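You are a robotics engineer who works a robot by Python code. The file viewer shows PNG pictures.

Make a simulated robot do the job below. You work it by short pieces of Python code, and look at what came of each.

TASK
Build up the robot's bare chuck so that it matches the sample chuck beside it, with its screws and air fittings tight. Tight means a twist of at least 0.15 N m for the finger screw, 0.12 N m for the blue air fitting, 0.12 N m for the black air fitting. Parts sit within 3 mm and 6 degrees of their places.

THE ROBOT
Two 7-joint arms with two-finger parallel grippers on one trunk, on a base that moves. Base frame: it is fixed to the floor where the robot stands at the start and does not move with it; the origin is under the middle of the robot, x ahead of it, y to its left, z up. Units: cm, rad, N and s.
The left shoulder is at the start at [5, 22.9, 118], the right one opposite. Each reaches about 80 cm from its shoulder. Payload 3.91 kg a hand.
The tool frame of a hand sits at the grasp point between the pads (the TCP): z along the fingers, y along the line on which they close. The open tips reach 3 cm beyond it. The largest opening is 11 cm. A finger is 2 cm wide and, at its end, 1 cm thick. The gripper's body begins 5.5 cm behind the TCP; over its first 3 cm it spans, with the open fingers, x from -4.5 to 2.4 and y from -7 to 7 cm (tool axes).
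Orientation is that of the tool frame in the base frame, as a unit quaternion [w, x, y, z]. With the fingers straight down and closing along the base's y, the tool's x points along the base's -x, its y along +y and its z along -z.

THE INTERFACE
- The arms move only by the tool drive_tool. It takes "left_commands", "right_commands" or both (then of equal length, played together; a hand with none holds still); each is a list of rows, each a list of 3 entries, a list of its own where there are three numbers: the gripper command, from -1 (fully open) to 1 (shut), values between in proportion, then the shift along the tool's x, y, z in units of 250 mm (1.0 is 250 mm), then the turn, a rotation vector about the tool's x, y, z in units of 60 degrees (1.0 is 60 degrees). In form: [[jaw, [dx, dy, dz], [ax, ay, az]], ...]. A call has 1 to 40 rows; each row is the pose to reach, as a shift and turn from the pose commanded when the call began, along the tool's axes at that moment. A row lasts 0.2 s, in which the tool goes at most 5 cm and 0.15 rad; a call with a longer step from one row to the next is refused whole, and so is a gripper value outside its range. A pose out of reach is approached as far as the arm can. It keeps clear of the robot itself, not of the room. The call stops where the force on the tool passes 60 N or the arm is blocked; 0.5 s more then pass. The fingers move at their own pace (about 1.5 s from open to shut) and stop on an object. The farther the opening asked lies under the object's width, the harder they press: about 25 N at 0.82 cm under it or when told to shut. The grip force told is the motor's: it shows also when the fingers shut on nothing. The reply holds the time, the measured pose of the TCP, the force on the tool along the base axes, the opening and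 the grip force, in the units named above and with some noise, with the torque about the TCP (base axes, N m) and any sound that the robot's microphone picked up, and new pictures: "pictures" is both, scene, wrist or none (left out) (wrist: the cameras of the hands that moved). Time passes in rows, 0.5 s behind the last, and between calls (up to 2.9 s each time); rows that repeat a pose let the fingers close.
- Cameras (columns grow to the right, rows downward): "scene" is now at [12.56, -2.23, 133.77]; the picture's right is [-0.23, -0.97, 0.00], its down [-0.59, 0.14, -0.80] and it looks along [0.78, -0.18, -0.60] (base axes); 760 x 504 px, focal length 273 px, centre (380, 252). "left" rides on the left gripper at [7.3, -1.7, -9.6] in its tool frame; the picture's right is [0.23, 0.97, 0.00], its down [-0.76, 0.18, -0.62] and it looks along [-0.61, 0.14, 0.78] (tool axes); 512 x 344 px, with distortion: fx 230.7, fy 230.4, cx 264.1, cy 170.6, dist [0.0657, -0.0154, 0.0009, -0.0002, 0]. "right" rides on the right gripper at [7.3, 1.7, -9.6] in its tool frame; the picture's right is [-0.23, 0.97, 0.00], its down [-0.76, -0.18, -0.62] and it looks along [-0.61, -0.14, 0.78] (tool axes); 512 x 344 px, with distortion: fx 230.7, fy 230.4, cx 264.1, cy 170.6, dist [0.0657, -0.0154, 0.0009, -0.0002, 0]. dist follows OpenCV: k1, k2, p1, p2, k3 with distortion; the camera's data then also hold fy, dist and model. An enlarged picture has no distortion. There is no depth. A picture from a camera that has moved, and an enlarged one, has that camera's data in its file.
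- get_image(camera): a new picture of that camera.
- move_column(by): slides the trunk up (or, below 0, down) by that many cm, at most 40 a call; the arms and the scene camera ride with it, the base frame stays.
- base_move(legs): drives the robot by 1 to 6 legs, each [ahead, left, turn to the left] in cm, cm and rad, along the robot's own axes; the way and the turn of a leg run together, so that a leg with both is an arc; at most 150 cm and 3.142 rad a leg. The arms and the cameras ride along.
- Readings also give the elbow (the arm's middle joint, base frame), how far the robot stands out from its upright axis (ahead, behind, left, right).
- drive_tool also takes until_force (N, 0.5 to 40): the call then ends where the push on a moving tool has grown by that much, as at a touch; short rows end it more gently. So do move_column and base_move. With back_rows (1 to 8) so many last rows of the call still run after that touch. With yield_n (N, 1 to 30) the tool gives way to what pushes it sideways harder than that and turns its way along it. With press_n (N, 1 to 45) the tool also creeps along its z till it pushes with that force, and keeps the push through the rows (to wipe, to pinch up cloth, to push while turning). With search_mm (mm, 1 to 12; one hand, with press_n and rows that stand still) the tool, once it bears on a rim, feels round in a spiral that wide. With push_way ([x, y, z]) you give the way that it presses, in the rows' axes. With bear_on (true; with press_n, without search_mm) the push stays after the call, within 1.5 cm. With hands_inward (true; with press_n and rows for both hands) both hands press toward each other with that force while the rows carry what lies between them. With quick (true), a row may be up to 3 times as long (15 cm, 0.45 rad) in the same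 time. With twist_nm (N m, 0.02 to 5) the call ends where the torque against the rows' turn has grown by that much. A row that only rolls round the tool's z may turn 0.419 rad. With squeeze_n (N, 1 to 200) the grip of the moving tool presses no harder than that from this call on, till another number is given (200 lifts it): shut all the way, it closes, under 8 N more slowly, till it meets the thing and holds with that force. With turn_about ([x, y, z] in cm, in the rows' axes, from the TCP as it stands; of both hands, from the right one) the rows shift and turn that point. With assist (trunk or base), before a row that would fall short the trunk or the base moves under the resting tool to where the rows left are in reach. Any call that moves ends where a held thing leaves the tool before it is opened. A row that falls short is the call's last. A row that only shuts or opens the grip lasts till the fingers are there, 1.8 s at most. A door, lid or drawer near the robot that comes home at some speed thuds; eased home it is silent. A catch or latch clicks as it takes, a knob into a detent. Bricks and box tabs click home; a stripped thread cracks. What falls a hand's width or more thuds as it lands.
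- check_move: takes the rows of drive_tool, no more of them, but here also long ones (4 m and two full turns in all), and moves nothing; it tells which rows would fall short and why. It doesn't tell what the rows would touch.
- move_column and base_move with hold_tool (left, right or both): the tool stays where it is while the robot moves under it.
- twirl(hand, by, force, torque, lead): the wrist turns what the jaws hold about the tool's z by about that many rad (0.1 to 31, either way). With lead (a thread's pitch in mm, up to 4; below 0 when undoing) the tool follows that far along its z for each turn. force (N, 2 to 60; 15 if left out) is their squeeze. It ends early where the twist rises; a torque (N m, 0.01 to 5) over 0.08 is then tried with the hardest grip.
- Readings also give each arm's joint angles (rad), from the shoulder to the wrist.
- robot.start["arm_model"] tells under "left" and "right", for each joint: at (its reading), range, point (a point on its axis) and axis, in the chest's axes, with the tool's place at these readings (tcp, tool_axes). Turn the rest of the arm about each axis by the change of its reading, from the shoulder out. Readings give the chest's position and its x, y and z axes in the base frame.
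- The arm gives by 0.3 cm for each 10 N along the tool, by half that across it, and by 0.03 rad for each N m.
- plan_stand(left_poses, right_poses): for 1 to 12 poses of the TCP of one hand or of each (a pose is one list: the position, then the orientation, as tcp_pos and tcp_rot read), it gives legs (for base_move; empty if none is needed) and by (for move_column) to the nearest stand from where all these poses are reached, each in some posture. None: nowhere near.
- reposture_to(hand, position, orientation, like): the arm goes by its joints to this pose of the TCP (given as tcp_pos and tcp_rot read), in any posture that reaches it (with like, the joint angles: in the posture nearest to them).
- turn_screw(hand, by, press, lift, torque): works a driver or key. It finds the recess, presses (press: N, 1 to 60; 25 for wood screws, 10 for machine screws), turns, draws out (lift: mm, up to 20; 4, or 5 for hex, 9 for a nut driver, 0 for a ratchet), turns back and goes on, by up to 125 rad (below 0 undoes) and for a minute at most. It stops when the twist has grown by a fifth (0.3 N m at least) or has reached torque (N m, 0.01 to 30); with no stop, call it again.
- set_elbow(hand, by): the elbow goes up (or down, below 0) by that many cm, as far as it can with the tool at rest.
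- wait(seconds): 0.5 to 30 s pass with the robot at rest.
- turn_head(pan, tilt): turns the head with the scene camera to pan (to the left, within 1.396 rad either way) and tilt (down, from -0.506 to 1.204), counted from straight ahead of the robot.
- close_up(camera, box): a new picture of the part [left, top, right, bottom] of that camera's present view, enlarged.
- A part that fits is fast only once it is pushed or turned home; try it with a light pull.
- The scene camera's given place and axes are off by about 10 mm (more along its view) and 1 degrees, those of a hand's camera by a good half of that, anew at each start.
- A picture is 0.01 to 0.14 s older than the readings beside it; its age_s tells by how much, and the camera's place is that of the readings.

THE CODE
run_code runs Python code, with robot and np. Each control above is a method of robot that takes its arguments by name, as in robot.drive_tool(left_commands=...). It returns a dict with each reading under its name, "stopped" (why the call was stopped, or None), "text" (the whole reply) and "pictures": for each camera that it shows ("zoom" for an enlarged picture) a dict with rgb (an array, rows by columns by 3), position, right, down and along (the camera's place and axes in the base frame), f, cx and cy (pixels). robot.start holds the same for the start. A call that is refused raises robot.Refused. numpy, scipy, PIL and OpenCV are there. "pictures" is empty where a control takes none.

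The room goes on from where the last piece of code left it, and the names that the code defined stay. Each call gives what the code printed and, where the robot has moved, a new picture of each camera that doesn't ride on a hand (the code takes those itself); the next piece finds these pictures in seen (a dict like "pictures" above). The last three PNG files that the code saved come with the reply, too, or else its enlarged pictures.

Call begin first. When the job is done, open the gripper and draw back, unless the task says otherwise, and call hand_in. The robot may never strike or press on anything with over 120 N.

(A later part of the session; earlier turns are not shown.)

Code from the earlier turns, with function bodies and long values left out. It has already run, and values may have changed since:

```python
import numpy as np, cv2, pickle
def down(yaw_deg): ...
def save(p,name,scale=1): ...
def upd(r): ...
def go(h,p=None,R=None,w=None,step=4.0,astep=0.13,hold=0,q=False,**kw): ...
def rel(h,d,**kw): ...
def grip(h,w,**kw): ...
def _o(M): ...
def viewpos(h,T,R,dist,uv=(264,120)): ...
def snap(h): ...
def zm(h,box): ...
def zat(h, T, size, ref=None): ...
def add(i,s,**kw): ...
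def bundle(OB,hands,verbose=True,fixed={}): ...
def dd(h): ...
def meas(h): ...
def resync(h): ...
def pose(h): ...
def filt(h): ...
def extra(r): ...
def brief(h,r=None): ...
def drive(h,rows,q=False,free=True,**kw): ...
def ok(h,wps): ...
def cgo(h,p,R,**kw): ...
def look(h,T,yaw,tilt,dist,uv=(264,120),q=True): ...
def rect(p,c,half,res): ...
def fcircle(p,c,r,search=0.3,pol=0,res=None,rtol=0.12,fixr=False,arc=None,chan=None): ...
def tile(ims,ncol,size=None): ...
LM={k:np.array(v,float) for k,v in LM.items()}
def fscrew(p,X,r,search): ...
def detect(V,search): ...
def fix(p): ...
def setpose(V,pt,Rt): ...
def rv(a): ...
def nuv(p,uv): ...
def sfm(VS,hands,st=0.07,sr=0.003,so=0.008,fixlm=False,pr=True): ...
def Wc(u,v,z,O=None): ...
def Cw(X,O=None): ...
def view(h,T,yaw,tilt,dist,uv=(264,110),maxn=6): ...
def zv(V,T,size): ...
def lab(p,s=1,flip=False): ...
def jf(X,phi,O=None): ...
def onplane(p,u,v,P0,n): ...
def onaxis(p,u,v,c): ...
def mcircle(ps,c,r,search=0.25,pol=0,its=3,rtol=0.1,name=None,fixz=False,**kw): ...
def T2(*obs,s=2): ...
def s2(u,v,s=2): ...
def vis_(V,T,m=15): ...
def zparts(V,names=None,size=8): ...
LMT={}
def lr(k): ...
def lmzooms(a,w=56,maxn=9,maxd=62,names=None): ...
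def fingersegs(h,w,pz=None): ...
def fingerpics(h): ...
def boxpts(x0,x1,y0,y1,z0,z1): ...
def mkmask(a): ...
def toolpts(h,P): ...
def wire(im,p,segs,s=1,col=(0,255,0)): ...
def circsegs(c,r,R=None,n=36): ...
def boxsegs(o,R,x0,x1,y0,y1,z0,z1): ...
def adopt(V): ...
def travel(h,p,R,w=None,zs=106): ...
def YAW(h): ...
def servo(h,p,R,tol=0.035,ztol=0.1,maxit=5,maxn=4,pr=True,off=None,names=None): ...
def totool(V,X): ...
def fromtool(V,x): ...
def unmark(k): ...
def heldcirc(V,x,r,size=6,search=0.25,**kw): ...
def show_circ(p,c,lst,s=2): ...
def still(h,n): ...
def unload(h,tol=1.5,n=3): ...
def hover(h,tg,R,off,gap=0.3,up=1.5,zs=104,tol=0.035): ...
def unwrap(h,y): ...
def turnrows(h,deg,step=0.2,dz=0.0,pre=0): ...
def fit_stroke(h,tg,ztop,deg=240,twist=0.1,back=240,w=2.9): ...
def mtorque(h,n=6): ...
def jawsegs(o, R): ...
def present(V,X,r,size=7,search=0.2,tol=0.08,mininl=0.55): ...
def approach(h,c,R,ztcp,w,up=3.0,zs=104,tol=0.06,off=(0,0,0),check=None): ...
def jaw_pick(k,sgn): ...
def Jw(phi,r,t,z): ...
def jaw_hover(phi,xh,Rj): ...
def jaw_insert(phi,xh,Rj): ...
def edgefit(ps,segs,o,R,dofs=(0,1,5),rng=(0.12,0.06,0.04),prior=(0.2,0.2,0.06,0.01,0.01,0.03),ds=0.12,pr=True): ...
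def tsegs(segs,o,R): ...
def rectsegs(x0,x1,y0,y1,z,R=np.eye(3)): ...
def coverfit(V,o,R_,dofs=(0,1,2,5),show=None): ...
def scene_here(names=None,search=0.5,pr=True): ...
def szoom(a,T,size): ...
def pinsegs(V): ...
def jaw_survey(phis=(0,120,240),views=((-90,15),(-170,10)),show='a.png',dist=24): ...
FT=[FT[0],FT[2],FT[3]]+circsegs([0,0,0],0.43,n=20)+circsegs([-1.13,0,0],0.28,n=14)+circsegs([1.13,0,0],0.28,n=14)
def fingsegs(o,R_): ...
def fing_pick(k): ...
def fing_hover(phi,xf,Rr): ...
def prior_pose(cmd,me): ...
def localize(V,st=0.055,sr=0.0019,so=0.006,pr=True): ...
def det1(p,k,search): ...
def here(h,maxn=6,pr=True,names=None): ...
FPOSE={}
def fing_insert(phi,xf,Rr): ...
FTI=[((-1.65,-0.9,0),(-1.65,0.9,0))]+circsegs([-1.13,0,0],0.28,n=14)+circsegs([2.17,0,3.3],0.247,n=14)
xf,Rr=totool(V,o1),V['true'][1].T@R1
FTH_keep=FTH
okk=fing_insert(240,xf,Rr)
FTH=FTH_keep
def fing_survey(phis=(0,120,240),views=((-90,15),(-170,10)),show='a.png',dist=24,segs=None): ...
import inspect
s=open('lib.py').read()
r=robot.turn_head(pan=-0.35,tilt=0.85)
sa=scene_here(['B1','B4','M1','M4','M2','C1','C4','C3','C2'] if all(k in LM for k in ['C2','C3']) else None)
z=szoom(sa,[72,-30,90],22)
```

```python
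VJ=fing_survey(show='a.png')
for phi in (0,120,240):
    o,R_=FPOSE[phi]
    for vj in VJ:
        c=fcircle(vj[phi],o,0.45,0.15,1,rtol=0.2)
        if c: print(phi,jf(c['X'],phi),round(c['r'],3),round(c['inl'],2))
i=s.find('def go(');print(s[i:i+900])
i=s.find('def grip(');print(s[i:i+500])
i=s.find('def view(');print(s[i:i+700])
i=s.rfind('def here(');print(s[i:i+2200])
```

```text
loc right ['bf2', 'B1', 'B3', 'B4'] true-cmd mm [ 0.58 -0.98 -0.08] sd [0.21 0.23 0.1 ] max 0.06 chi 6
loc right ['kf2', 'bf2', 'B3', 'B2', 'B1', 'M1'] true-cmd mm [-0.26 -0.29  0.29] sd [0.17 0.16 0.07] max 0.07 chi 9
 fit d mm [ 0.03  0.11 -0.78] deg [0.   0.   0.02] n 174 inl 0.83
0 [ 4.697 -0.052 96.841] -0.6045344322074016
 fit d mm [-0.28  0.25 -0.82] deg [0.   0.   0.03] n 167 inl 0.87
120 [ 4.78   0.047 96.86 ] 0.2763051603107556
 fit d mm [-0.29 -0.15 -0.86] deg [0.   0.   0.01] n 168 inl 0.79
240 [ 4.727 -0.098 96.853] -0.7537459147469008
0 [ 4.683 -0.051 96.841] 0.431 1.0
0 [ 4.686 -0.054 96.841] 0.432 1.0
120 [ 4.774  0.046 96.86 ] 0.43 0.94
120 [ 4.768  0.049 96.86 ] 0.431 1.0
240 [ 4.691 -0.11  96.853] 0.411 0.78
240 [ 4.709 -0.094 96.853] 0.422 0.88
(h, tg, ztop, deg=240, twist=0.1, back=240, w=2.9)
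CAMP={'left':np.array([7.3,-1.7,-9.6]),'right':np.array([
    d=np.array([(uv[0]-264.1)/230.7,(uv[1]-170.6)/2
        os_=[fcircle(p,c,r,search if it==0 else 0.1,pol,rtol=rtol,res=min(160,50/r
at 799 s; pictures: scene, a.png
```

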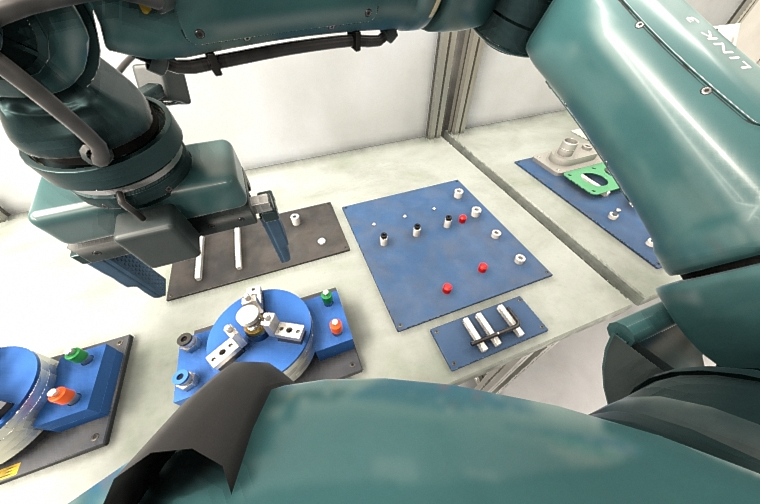

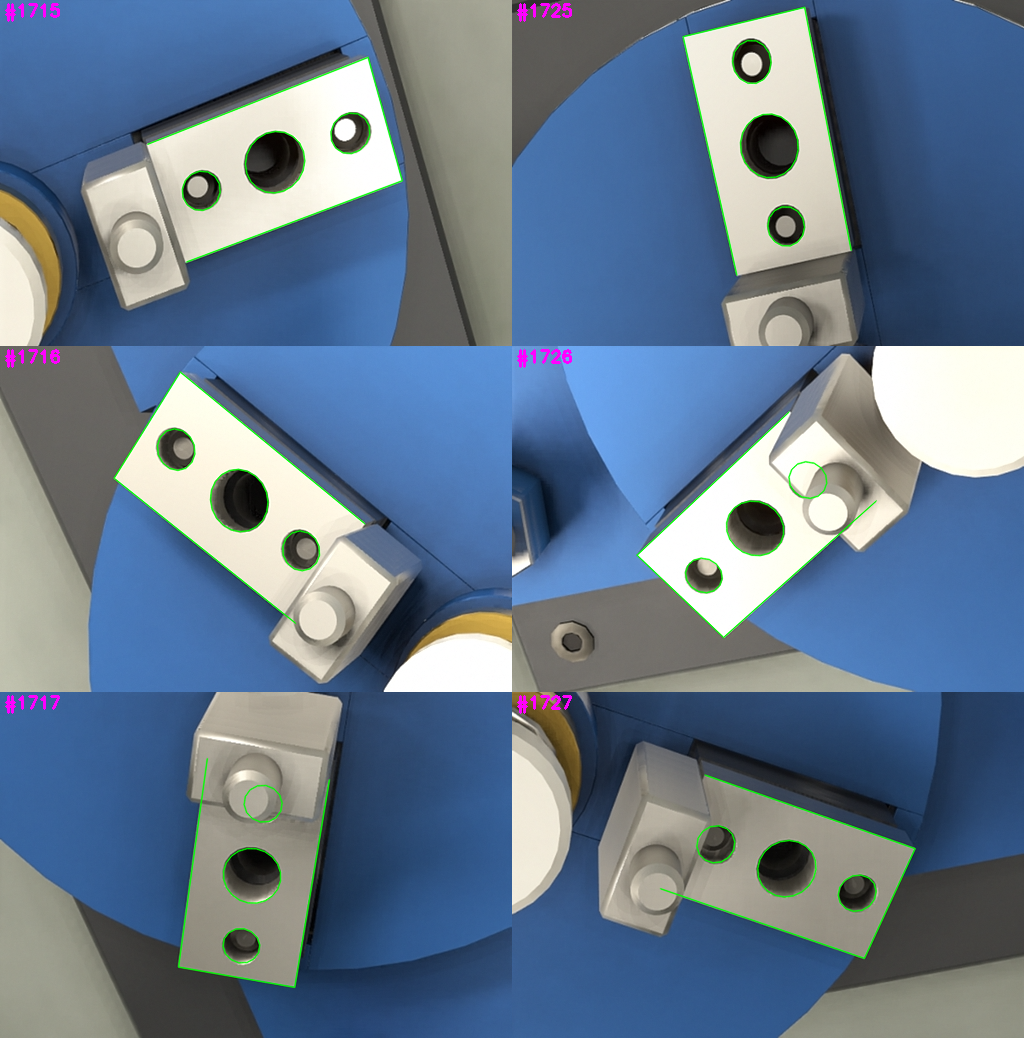

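```python
TS={k:LM[k].copy() for k in('t1','t2','t3')}
h='right';R=down(-170.7)
c=TS['t1'];unmark('t1')
V=approach(h,c,R,93.47,2.4,up=3,zs=106,tol=0.04,check=(c,0.64,7,0.2,0.1,0.4))
z=zv(V,c,8);save(show_circ(z,c,[(0.65,91.14),(0.65,90.34),(0.7,90.3)]),'a.png');save(V['a'],'b.png',1.5)
brief(h)
```

```text
servo ['t2', 'C4', 't3', 'B3'] err mm [-0.47 -0.59 -1.58] deg [ 0.08  0.03 -0.34] sd [0.09 0.14 0.07]
 present? [ 0.009 -0.015  0.   ] r 0.648 inl 0.90
 servo ['t2', 'C4'] err mm [ 0.4  -0.72  1.  ] deg [ 0.07 -0.05  0.15] sd [0.1  0.13 0.12]
 servo ['t2', 'C4'] err mm [-0.58  0.6   1.16] deg [-0.   -0.07  0.2 ] sd [0.1  0.13 0.12]
 servo ['t2', 'C4'] err mm [-0.39  0.54  0.17] deg [ 0.06 -0.05  0.15] sd [0.1  0.13 0.12]
 servo ['t2', 'C4'] err mm [-0.7  -0.46  0.03] deg [ 0.06 -0.07  0.14] sd [0.1  0.13 0.12]
 servo ['t2', 'C4'] err mm [-0.71 -0.51  0.1 ] deg [ 0.06 -0.07  0.13] sd [0.1  0.13 0.12]
 servo ['t2', 'C4'] err mm [0.6  0.28 0.09] deg [ 0.11 -0.08  0.12] sd [0.1  0.13 0.12]
 present? [ 0.026 -0.011  0.   ] r 0.648 inl 1.00
right p=[ 70.81 -22.46  93.53] cmd=[ 70.82 -22.54  93.46] yaw=-170.7 tilt=[-0.   0.1] F=[0.0, -1.5, -0.1] T=[-0.02, 0.0, -0.02] w=2.41 g=0.1 stop=None
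at 807 s; pictures: scene, a.png, b.png
```

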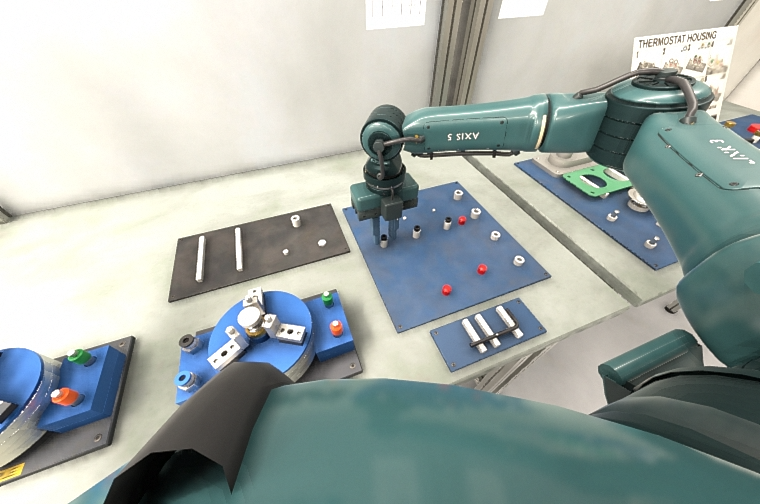

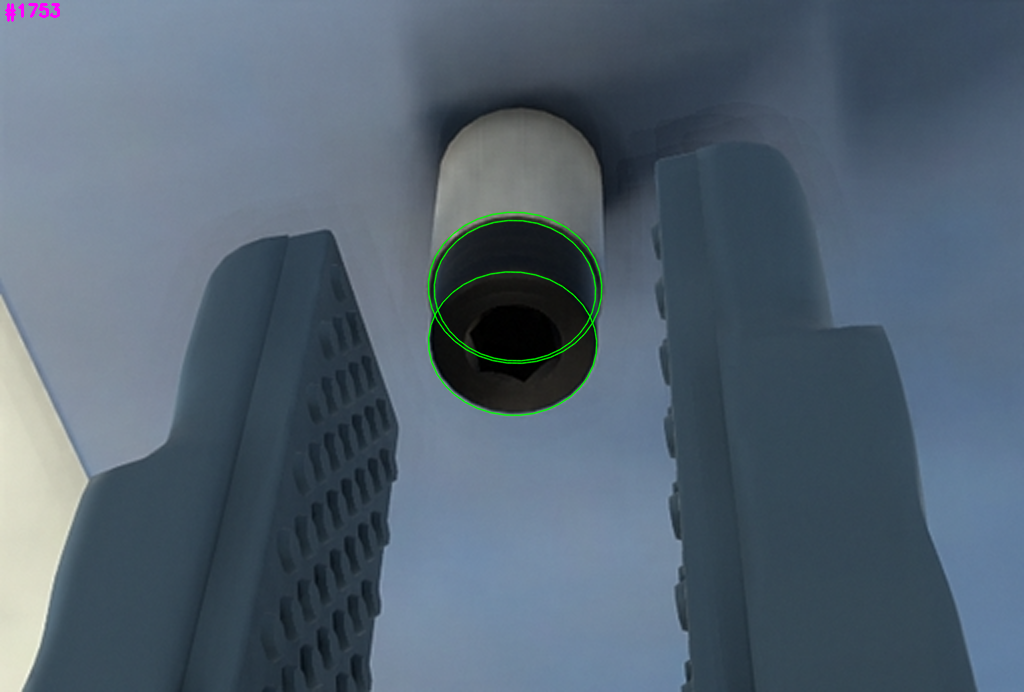

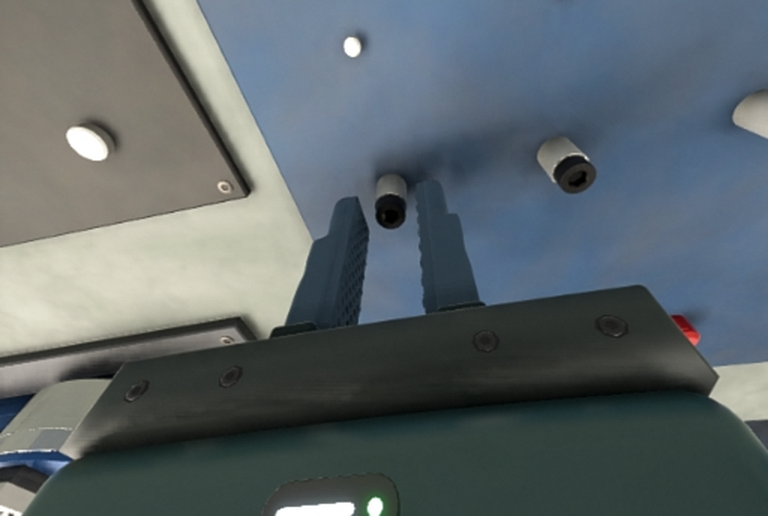

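```python
grip(h,0,squeeze_n=15)
drive(h,still(h,2),q=True,squeeze_n=200)
V=here(h,4);x0=totool(V,c);print('head top in tool',x0)
r=rel(h,[0,0,4.0],step=0.6,hold=1,free=False)
V=here(h,4);adopt(V)
x1,z=heldcirc(V,[x0[0],0,x0[2]],0.645,size=6,search=0.15)
X=fromtool(V,x1)
z=zv(V,X-[0,0,1.2],6)
im=show_circ(z,X,[(0.65,X[2]),(0.65,X[2]-0.8),(0.4,X[2]-0.8-1.6),(0.4,X[2]-0.8-1.2)]);save(im,'a.png')
sa=scene_here();zs_=szoom(sa,X-[0,0,1],12);save(show_circ(zs_,X,[(0.65,X[2]-0.8),(0.4,X[2]-0.8-1.6),(0.4,X[2]-0.8-1.2)],1.5),'b.png')
```

```text
right p=[ 70.81 -22.44  93.53] cmd=[ 70.82 -22.54  93.46] yaw=-170.4 tilt=[-0.1 -0. ] F=[0.0, 0.2, -1.3] T=[0.03, 0.03, -0.01] w=1.25 g=13.8 stop=None
loc right ['t2', 'C4'] true-cmd mm [-0.01  0.21 -0.05] sd [0.1  0.13 0.12] max 0.02 chi 2
head top in tool [0.064 0.    2.314]
right p=[ 70.75 -22.39  97.4 ] cmd=[ 70.82 -22.54  97.46] yaw=-170.4 tilt=[-0.1 -0. ] F=[-0.6, -0.4, 0.9] T=[-0.03, 0.04, 0.03] w=1.19 g=25.2 stop=None
loc right ['t2', 'C4', 't3', 'B3'] true-cmd mm [-0.36  0.53 -0.21] sd [0.1  0.14 0.07] max 0.10 chi 7
 held [0.1   0.021 2.314] r 0.655 inl 0.61
scene ['B4', 'M1', 'M4', 'M2', 'C1', 'C4', 'S4', 'K1', 'C3'] [-0.23   0.838  1.039] [ 0.471 -0.     0.444] max mm 0.11
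at 810 s; pictures: scene, a.png, b.png
```

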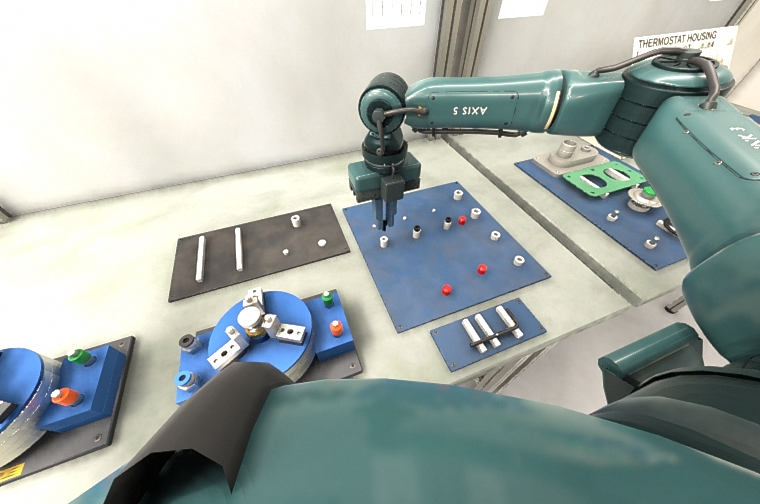

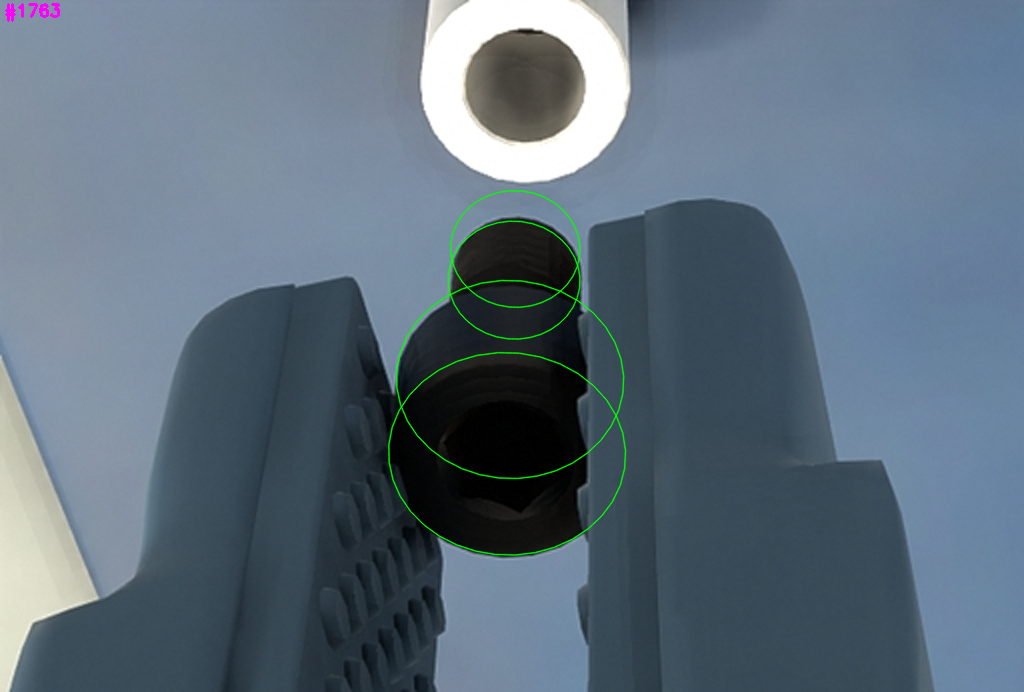

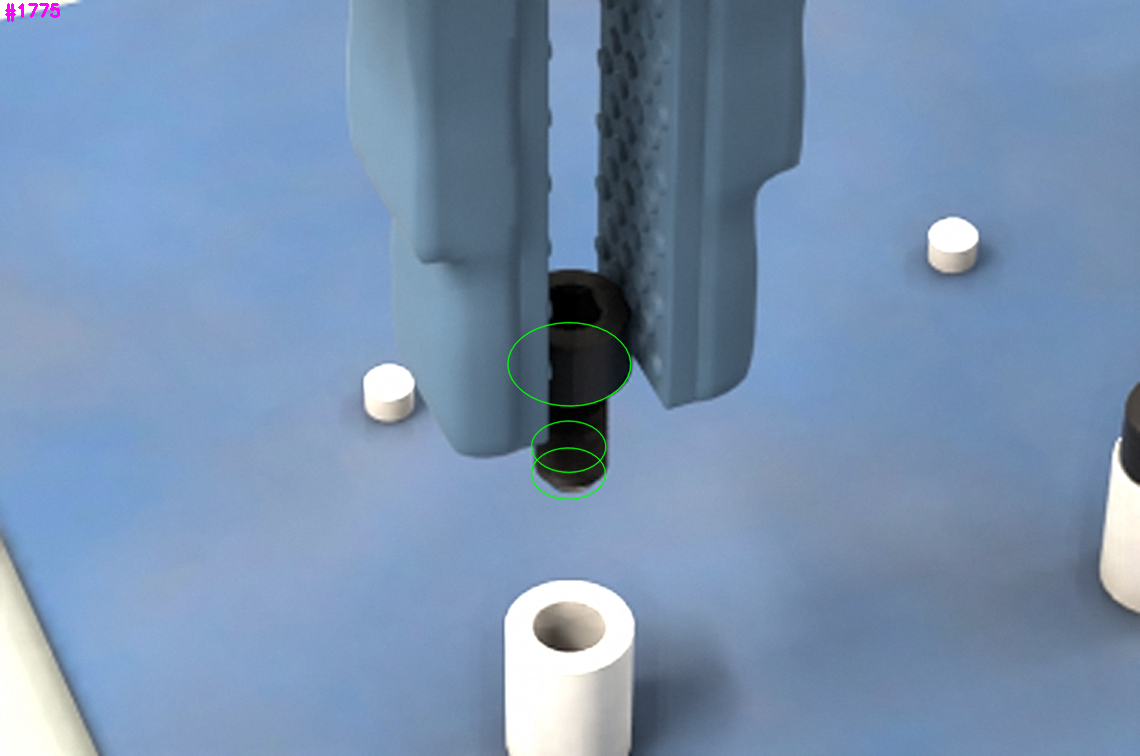

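```python
travel(h,[60,-16,106],down(-95),zs=106)
V=here(h,4);adopt(V)
X=fromtool(V,x1)
sa=scene_here();zs_=szoom(sa,X-[0,0,1],8);save(show_circ(zs_,X,[(0.65,X[2]-0.8),(0.4,X[2]-0.8-1.3),(0.25,X[2]-0.8-1.6)],1.5),'b.png')
z=zv(V,X-[0,0,1.2],6)
zz=dict(z);zz['rgb']=(255*(z['rgb']/255.)**0.5).astype(np.uint8)
save(show_circ(zz,X,[(0.65,X[2]),(0.65,X[2]-0.8),(0.4,X[2]-0.8-1.3)]),'a.png')
```

```text
loc right ['B3', 'C4', 'M1', 't2'] true-cmd mm [ 0.81 -0.95  0.17] sd [0.17 0.19 0.12] max 0.07 chi 8
scene ['B4', 'M1', 'M4', 'C1', 'C4', 'S4', 'K1', 'C3'] [-0.245  0.837  1.037] [0.476 0.01  0.439] max mm 0.14
at 813 s; pictures: scene, b.png, a.png
```

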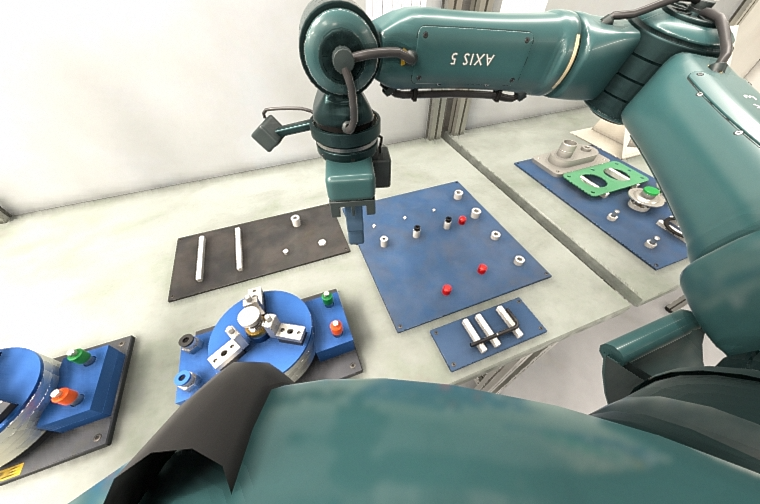

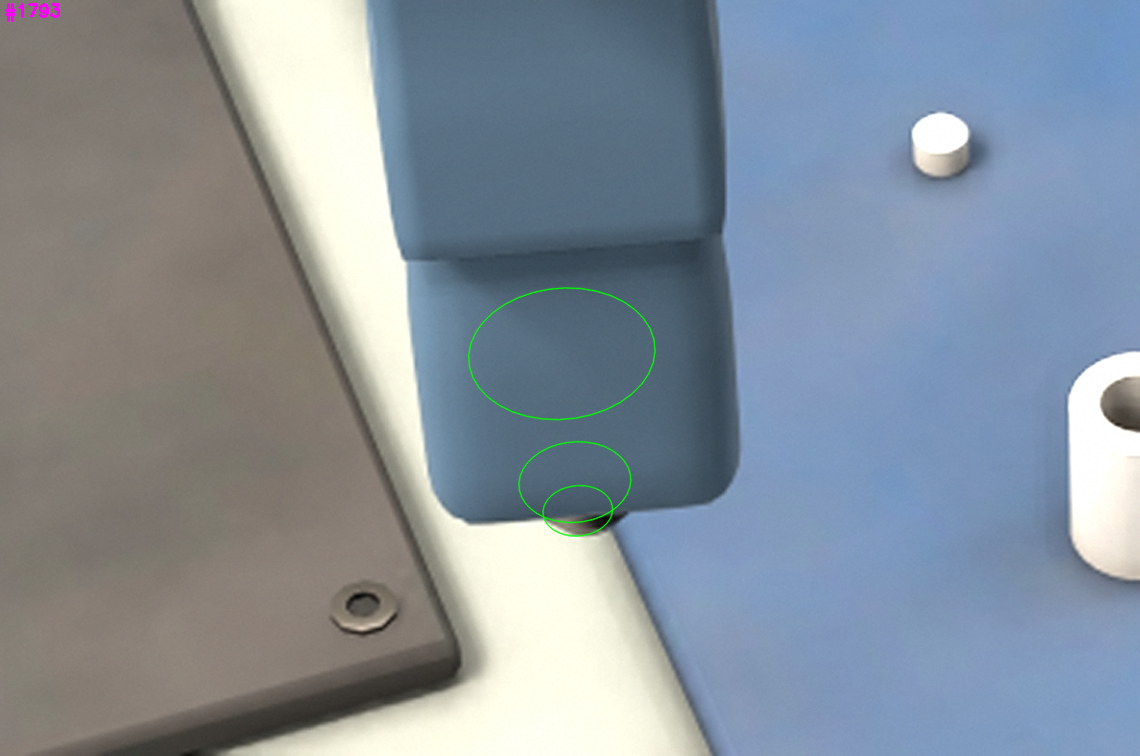

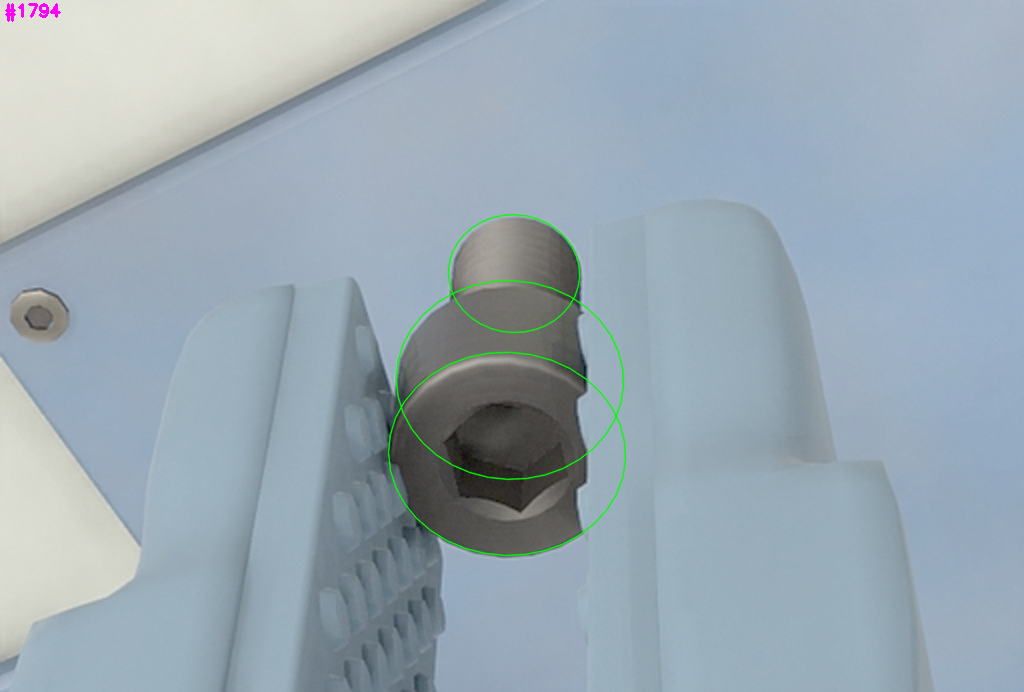

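```python
def gam(p,g=0.55):
    zz=dict(p);zz['rgb']=(255*(p['rgb']/255.)**g).astype(np.uint8);return zz
off=np.array([0.06,0.0,4.71]);phi=0;R=down(-170.7)
tg=FPOSE[phi][0].copy()
travel(h,tg+[0,0,2.5]-R@off,R,zs=107)
V=servo(h,tg+[0,0,2.5],R,off=off,tol=0.1,ztol=0.2)
z=zv(V,tg,7);o=fcircle(z,tg,0.43,0.15,1,rtol=0.15);print(o['X']-tg,o['r'],o['inl'])
r=go(h,tg+[0,0,0.3]-R@off,R,q=True,hold=1,step=0.4,free=False,until_force=4)
V=servo(h,tg+[0,0,0.3],R,off=off,tol=0.04)
z=zv(V,tg+[0,0,0.5],7);im=lab(gam(z),2);wire(im,z,tsegs(FT,*FPOSE[phi]),2);wire(im,z,circsegs(fromtool(V,off-[0,0,0.3]),0.4),2);save(im,'a.png')
```

```text
servo ['kf2', 'bf2', 'B3', 'B2'] err mm [ 0.92 -1.24  0.5 ] deg [-0.07 -0.03  0.12] sd [0.2  0.21 0.08]
 servo ['kf2', 'bf2', 'B3', 'B2'] err mm [ 0.38 -0.97 -0.49] deg [-0.06  0.02  0.13] sd [0.2  0.21 0.08]
 servo ['kf2', 'bf2', 'B3', 'B2'] err mm [-0.17  0.05 -0.61] deg [-0.06  0.07  0.09] sd [0.2  0.21 0.08]
[-0.057 -0.001  0.   ] 0.43336790111607165 0.9305555555555556
 servo ['kf2', 'B3', 'bf2', 'B2'] err mm [0.33 0.84 0.31] deg [-0.06 -0.19 -0.17] sd [0.17 0.19 0.08]
 servo ['kf2', 'B3', 'bf2', 'B2'] err mm [ 0.23 -0.08  0.45] deg [-0.06 -0.12 -0.19] sd [0.17 0.19 0.08]
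at 821 s; pictures: scene, a.png
```

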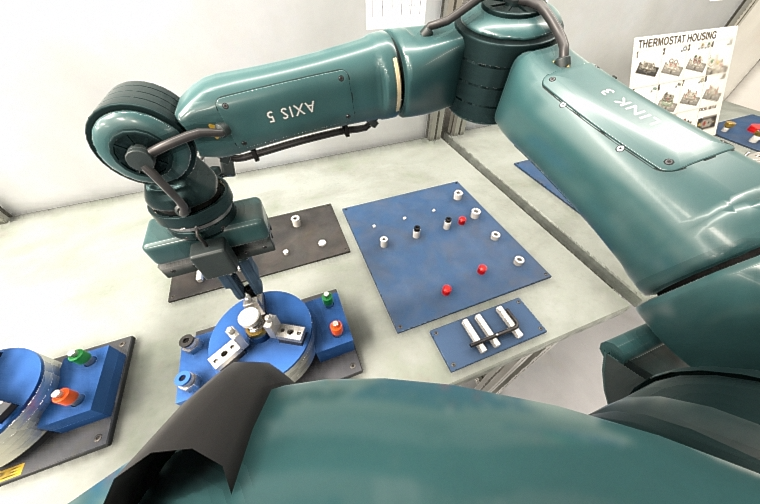

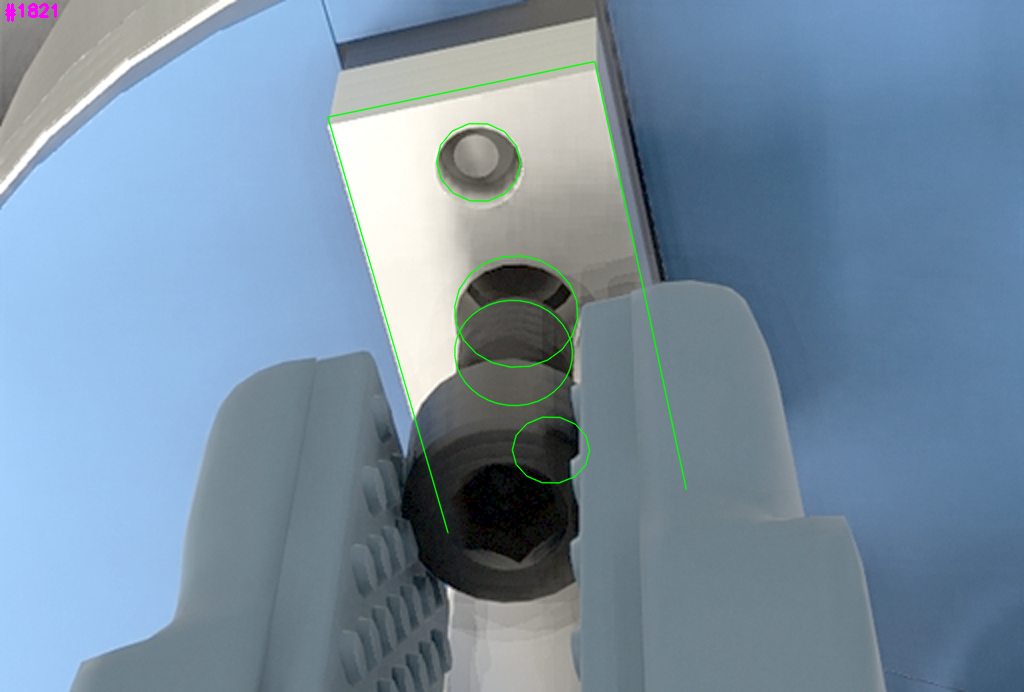

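```python
r=rel(h,[0,0,-1.9],step=0.15,free=False,until_force=4)
V=here(h,4)
print('tip',fromtool(V,off),fromtool(V,off)-tg)
z=zv(V,tg+[0,0,1],7);im=lab(gam(z),2);wire(im,z,tsegs(FT,*FPOSE[phi]),2);wire(im,z,circsegs(fromtool(V,off-[0,0,2.4]),0.65),2);save(im,'a.png')
```

```text
right p=[ 56.81  -0.56 100.59] cmd=[ 56.81  -0.56 100.59] yaw=-170.4 tilt=[-0.   0.1] F=[0.2, 0.2, 1.1] T=[0.01, -0.01, 0.04] w=1.19 g=25.1 stop=stopped in row 12 (right hand): the force on the tool changed by as much as was asked; the commanded pose now lies on the row's line, as far along as the tool got | stopped in row 12 (right hand): the force on the tool changed by as much as was asked; the commanded pose now lies on the row's line, as far along as the tool got
loc right ['kf2', 'B3', 'bf2', 'B2'] true-cmd mm [-0.16 -0.03 -0.51] sd [0.15 0.18 0.07] max 0.04 chi 4
tip [56.843 -0.553 95.829] [-0.011  0.004 -1.013]
at 824 s; pictures: scene, a.png
```

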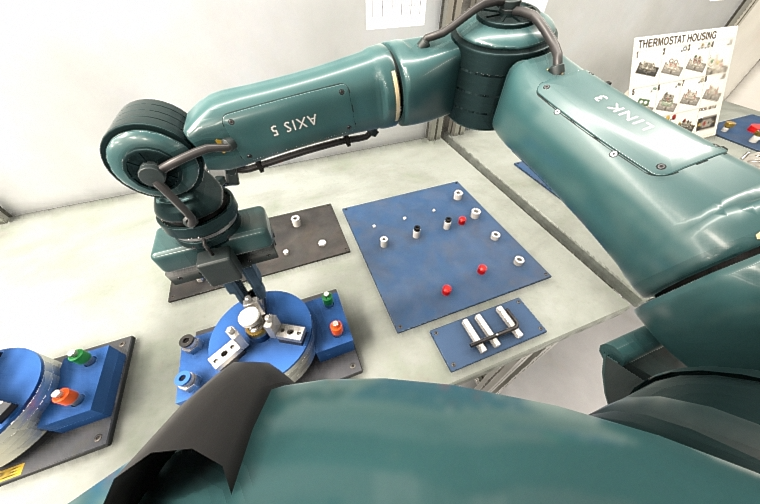

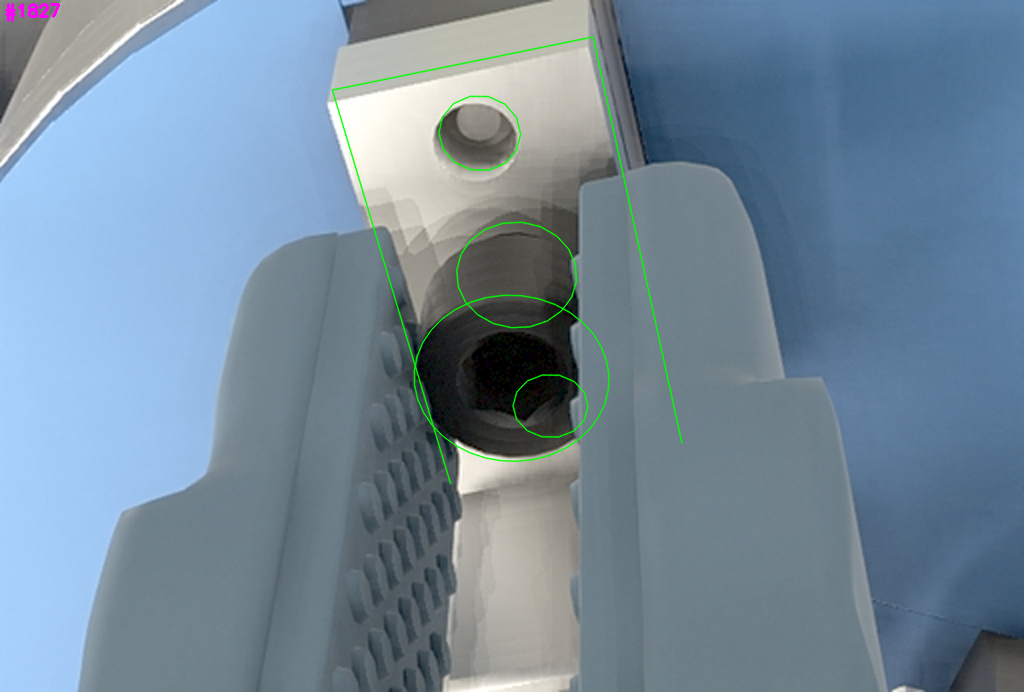

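```python
def start_screw(h,n=3,a=20):
    r=drive(h,turnrows(h,a,step=0.1,pre=3),press_n=3,twist_nm=0.08)
    for i in range(n):
        unload(h,tol=1.5,n=2)
        grip(h,1.8,q=True)
        drive(h,turnrows(h,-2*a,step=0.2),q=True,free=False)
        grip(h,0,q=True)
        r=drive(h,turnrows(h,2*a,step=0.12,pre=2),press_n=3,twist_nm=0.08)
        if r['stopped']: break
    unload(h,tol=1.5,n=2)
start_screw(h,2)
V=here(h,4);adopt(V);print('tip',fromtool(V,off),fromtool(V,off)-tg)
z=zv(V,tg+[0,0,1],7);im=lab(gam(z),2);wire(im,z,tsegs(FT,*FPOSE[phi]),2);wire(im,z,circsegs([tg[0],tg[1],98.2],0.65),2);save(im,'a.png')
```

```text
right p=[ 56.81  -0.54 100.58] cmd=[ 56.81  -0.54 100.58] yaw=169.3 tilt=[0.  0.1] F=[-0.4, 0.4, 3.6] T=[-0.05, 0.0, 0.03] w=1.19 g=24.8 stop=None
 unloaded [-2.18  0.37 -0.1 ]
right p=[ 56.7   -0.51 100.6 ] cmd=[ 56.7   -0.51 100.6 ] yaw=169.7 tilt=[0.1 0.1] F=[-0.6, 2.6, 5.9] T=[0.12, 0.0, 0.04] w=1.2 g=24.9 stop=None
 unloaded [-0.46  0.54  0.14]
right p=[ 56.68  -0.49 100.6 ] cmd=[ 56.68  -0.49 100.6 ] yaw=169.2 tilt=[0.1 0.1] F=[-0.9, 0.7, 3.7] T=[0.06, 0.0, -0.03] w=1.2 g=24.9 stop=None
 unloaded [-0.45  0.84  0.35]
loc right ['kf2', 'B2', 'C1', 'S3'] true-cmd mm [ 0.33 -0.3  -0.26] sd [0.2  0.12 0.2 ] max 0.06 chi 3
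tip [56.76  -0.526 95.864] [-0.093  0.03  -0.977]
at 840 s; pictures: scene, a.png
```

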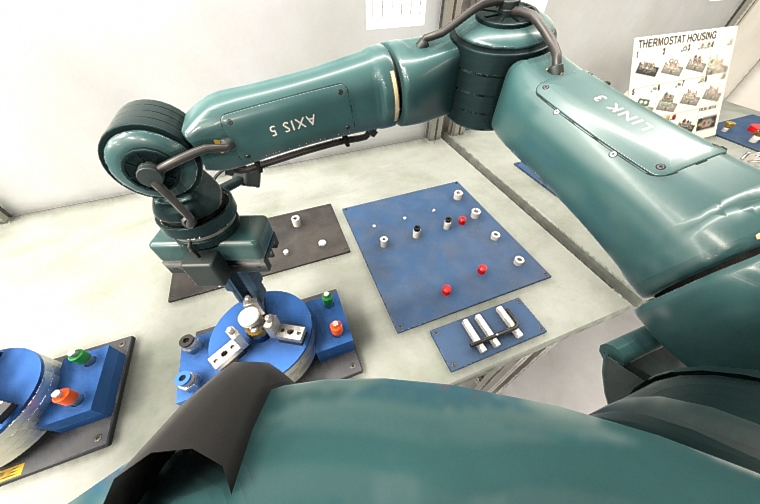

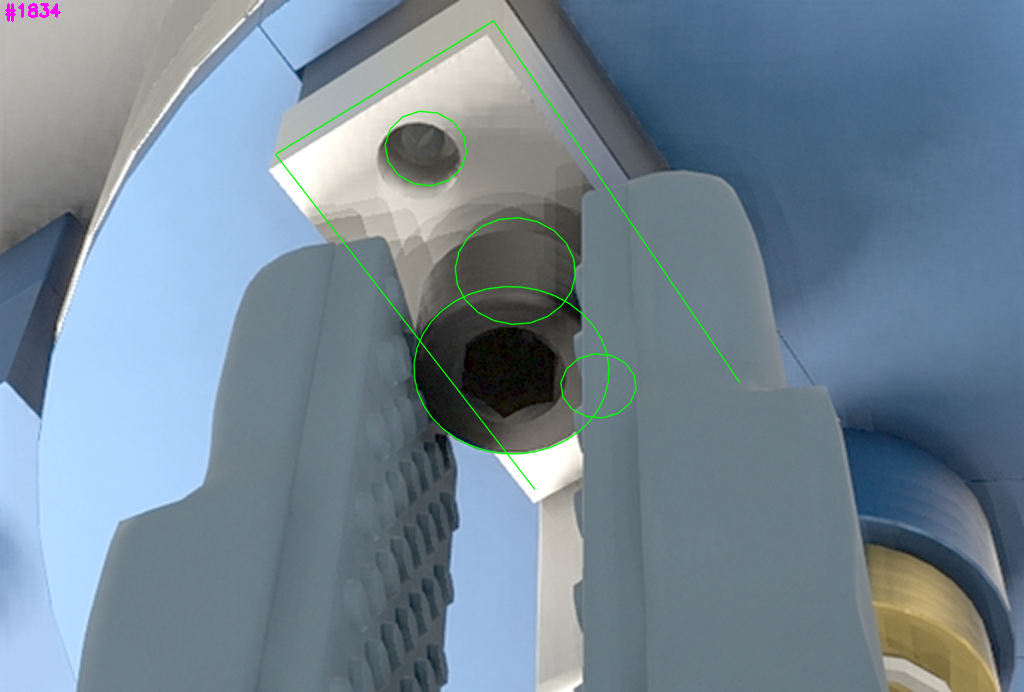

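```python
def leave(h,w=2.0,up=7):
    grip(h,w,q=True); rel(h,[0,0,up],step=1.0,q=True)
def pick_screw(k,yaw):
    R=down(yaw);c=TS[k];unmark(k)
    travel(h,[c[0],c[1],96.5],R,w=2.4,zs=107)
    V=servo(h,[c[0],c[1],96.5],R,tol=0.15,ztol=0.3)
    z=zv(V,c,7);save(show_circ(gam(z),c,[(0.65,91.14),(0.65,90.34)]),'c.png')
    present(V,c,0.64,7,0.2,0.1,0.4)
    r=go(h,[c[0],c[1],93.47],R,step=0.6,q=True,hold=1,free=False,until_force=4)
    if r['stopped']: raise Exception('touched')
    V=servo(h,[c[0],c[1],93.47],R,tol=0.06,maxit=3)
    grip(h,0,squeeze_n=15)
    drive(h,still(h,2),q=True,squeeze_n=200)
    V=here(h,4);x0=totool(V,c);print('head top in tool',x0)
    r=rel(h,[0,0,4.0],step=0.6,hold=1,free=False)
    V=here(h,4);adopt(V)
    X=fromtool(V,[x0[0],0,x0[2]])
    z=zv(V,X-[0,0,1.2],6)
    save(show_circ(gam(z),X,[(0.65,X[2]),(0.65,X[2]-0.8),(0.4,X[2]-0.8-1.3)]),'a.png')
    return np.array([x0[0],0,x0[2]+2.4])
leave(h)
off=pick_screw('t2',-50.7);print(off)
```

```text
servo ['r1', 'r2', 'M4'] err mm [-1.19  0.75  0.43] deg [-0.21 -0.02 -0.1 ] sd [0.22 0.13 0.32]
 present? [-0.001 -0.019  0.   ] r 0.644 inl 0.92
 servo ['r2', 'M4'] err mm [ 0.65 -0.37 -0.64] deg [-0.26 -0.15 -0.15] sd [0.25 0.36 0.38]
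 servo ['r2', 'M4'] err mm [0.18 0.48 0.45] deg [0.29 0.23 0.28] sd [0.25 0.36 0.38]
right p=[ 72.17 -30.03  93.36] cmd=[ 72.07 -29.96  93.42] yaw=-50.9 tilt=[-0.3 -0.5] F=[2.3, -0.1, -0.3] T=[0.0, -0.03, 0.04] w=1.28 g=13.6 stop=None
loc right ['r2', 'M4'] true-cmd mm [ 0.02 -0.24 -0.1 ] sd [0.25 0.36 0.38] max 0.02 chi 2
head top in tool [0.057 0.059 2.273]
right p=[ 72.12 -29.82  97.38] cmd=[ 72.07 -29.96  97.42] yaw=-50.8 tilt=[-0.1  0. ] F=[-0.4, -0.2, 0.2] T=[0.0, -0.02, 0.01] w=1.19 g=24.9 stop=None
loc right ['r1', 'r2', 'K3', 'M4'] true-cmd mm [ 0.17  0.68 -0.05] sd [0.17 0.13 0.3 ] max 0.04 chi 2
[0.057 0.    4.673]
at 854 s; pictures: scene, c.png, a.png
```

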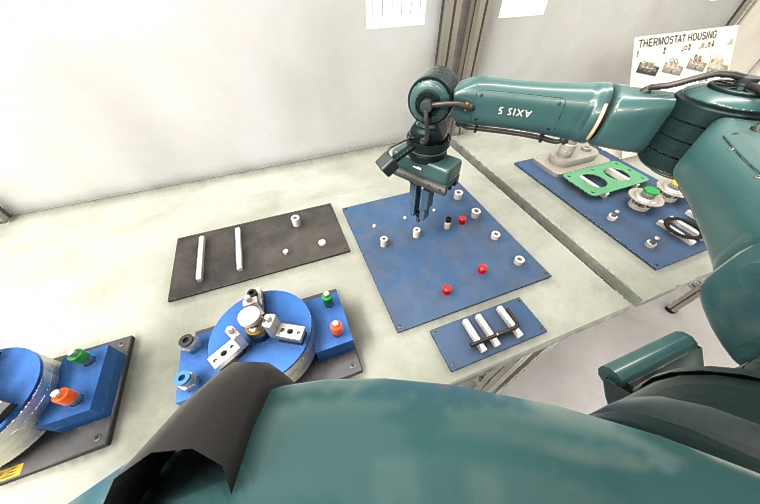

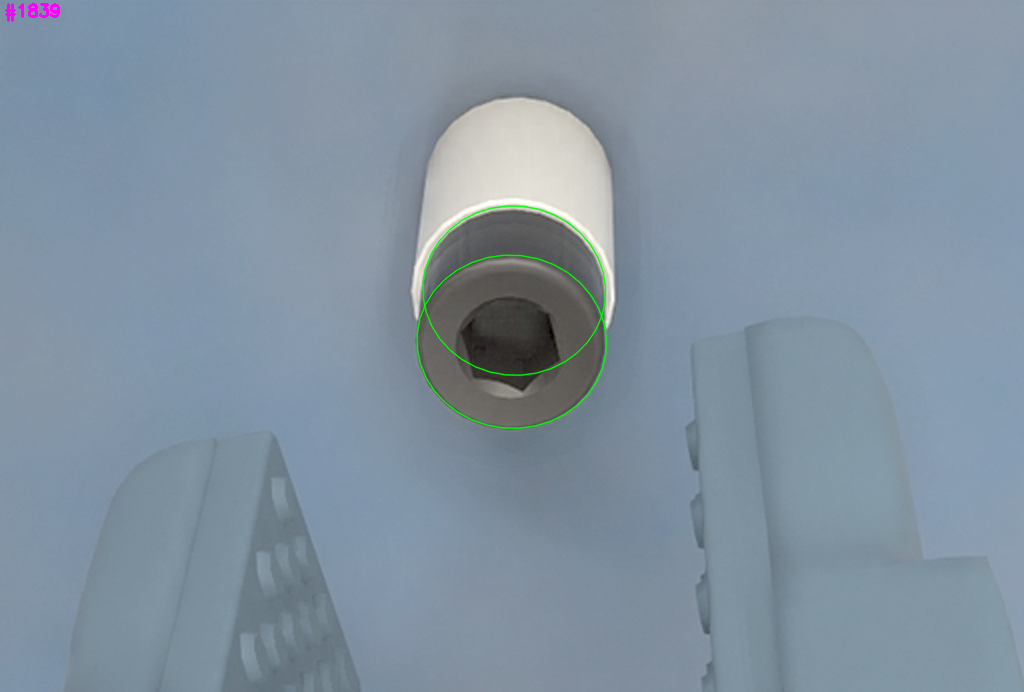

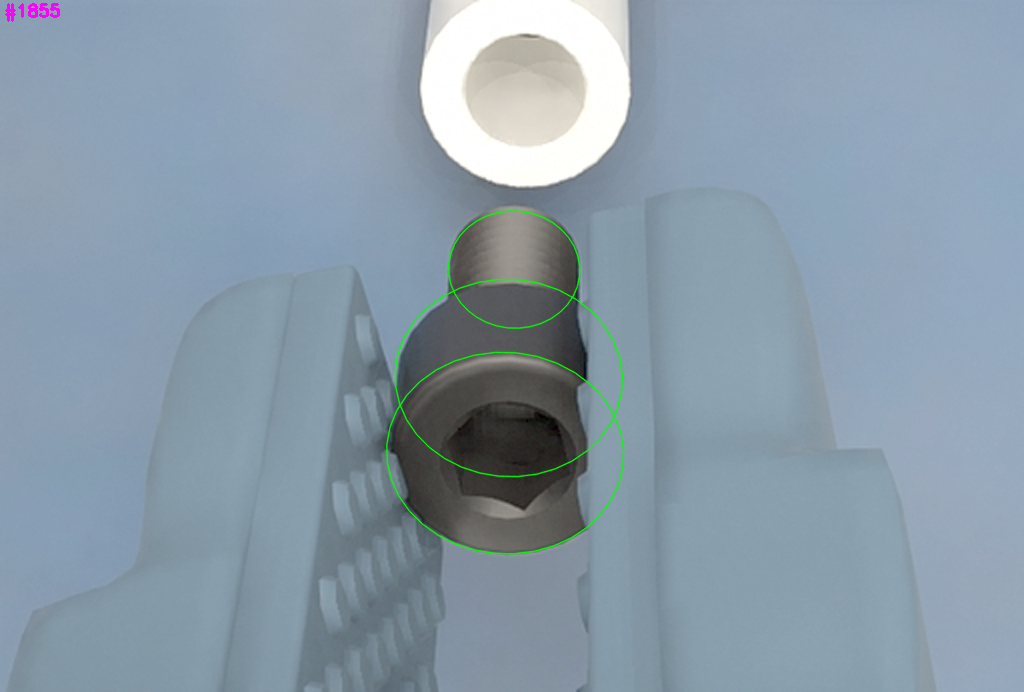

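```python
def put_screw(phi,yaw,off):
    R=down(yaw);tg=FPOSE[phi][0].copy();tg[2]=96.9
    travel(h,tg+[0,0,2.5]-R@off,R,zs=107)
    V=servo(h,tg+[0,0,2.5],R,off=off,tol=0.1,ztol=0.2)
    z=zv(V,tg,7);o=fcircle(z,tg,0.43,0.15,1,rtol=0.15);print('hole',o['X']-tg,o['r'],o['inl'])
    save(wire(lab(z,2),z,circsegs(o['X'],0.43),2),'b.png')
    if o['inl']<0.5 or np.linalg.norm(o['X']-tg)>0.15: raise Exception('hole?')
    tg=tg+0.6*(o['X']-tg)
    r=go(h,tg+[0,0,0.3]-R@off,R,q=True,hold=1,step=0.4,free=False,until_force=4)
    if r['stopped']: raise Exception('touched')
    V=servo(h,tg+[0,0,0.3],R,off=off,tol=0.04)
    r=rel(h,[0,0,-1.7],step=0.15,free=False,until_force=4)
    V=here(h,4)
    print('tip',fromtool(V,off),fromtool(V,off)-tg)
    z=zv(V,tg+[0,0,1],7);im=lab(gam(z),2);wire(im,z,circsegs(fromtool(V,off-[0,0,2.4]),0.65),2);save(im,'a.png')
    return tg,fromtool(V,off)[2]
off[0]=0.07
tg,zt=put_screw(120,-50.7,off)
```

```text
servo ['bf2', 'kf2', 'B2'] err mm [1.19 0.5  1.12] deg [ 0.26 -0.16  0.1 ] sd [0.15 0.14 0.38]
 servo ['bf2', 'kf2', 'B2', 'B4'] err mm [-0.22  0.79  0.22] deg [-0.25 -0.06 -0.26] sd [0.14 0.11 0.12]
hole [ 0.06 -0.05  0.  ] 0.4327723911650945 0.9027777777777778
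 servo ['bf2', 'kf2', 'B2'] err mm [0.01 0.13 0.5 ] deg [ 0.19 -0.09  0.14] sd [0.14 0.12 0.36]
right p=[ 49.23   2.45 100.36] cmd=[ 49.23   2.45 100.36] yaw=-51.0 tilt=[-0.2  0.1] F=[0.2, -0.4, 0.1] T=[0.02, 0.01, 0.01] w=1.19 g=25.0 stop=stopped in row 12 (right hand): the force on the tool changed by as much as was asked; the commanded pose now lies on the row's line, as far along as the tool got | stopped in row 12 (right hand): the force on the tool changed by as much as was asked; the commanded pose now lies on the row's line, as far along as the tool got
loc right ['bf2', 'kf2', 'B2'] true-cmd mm [ 0.38 -1.24  0.71] sd [0.14 0.11 0.35] max 0.07 chi 12
tip [49.218  2.369 95.758] [ 0.035 -0.006 -1.142]
at 865 s; pictures: scene, b.png, a.png
```

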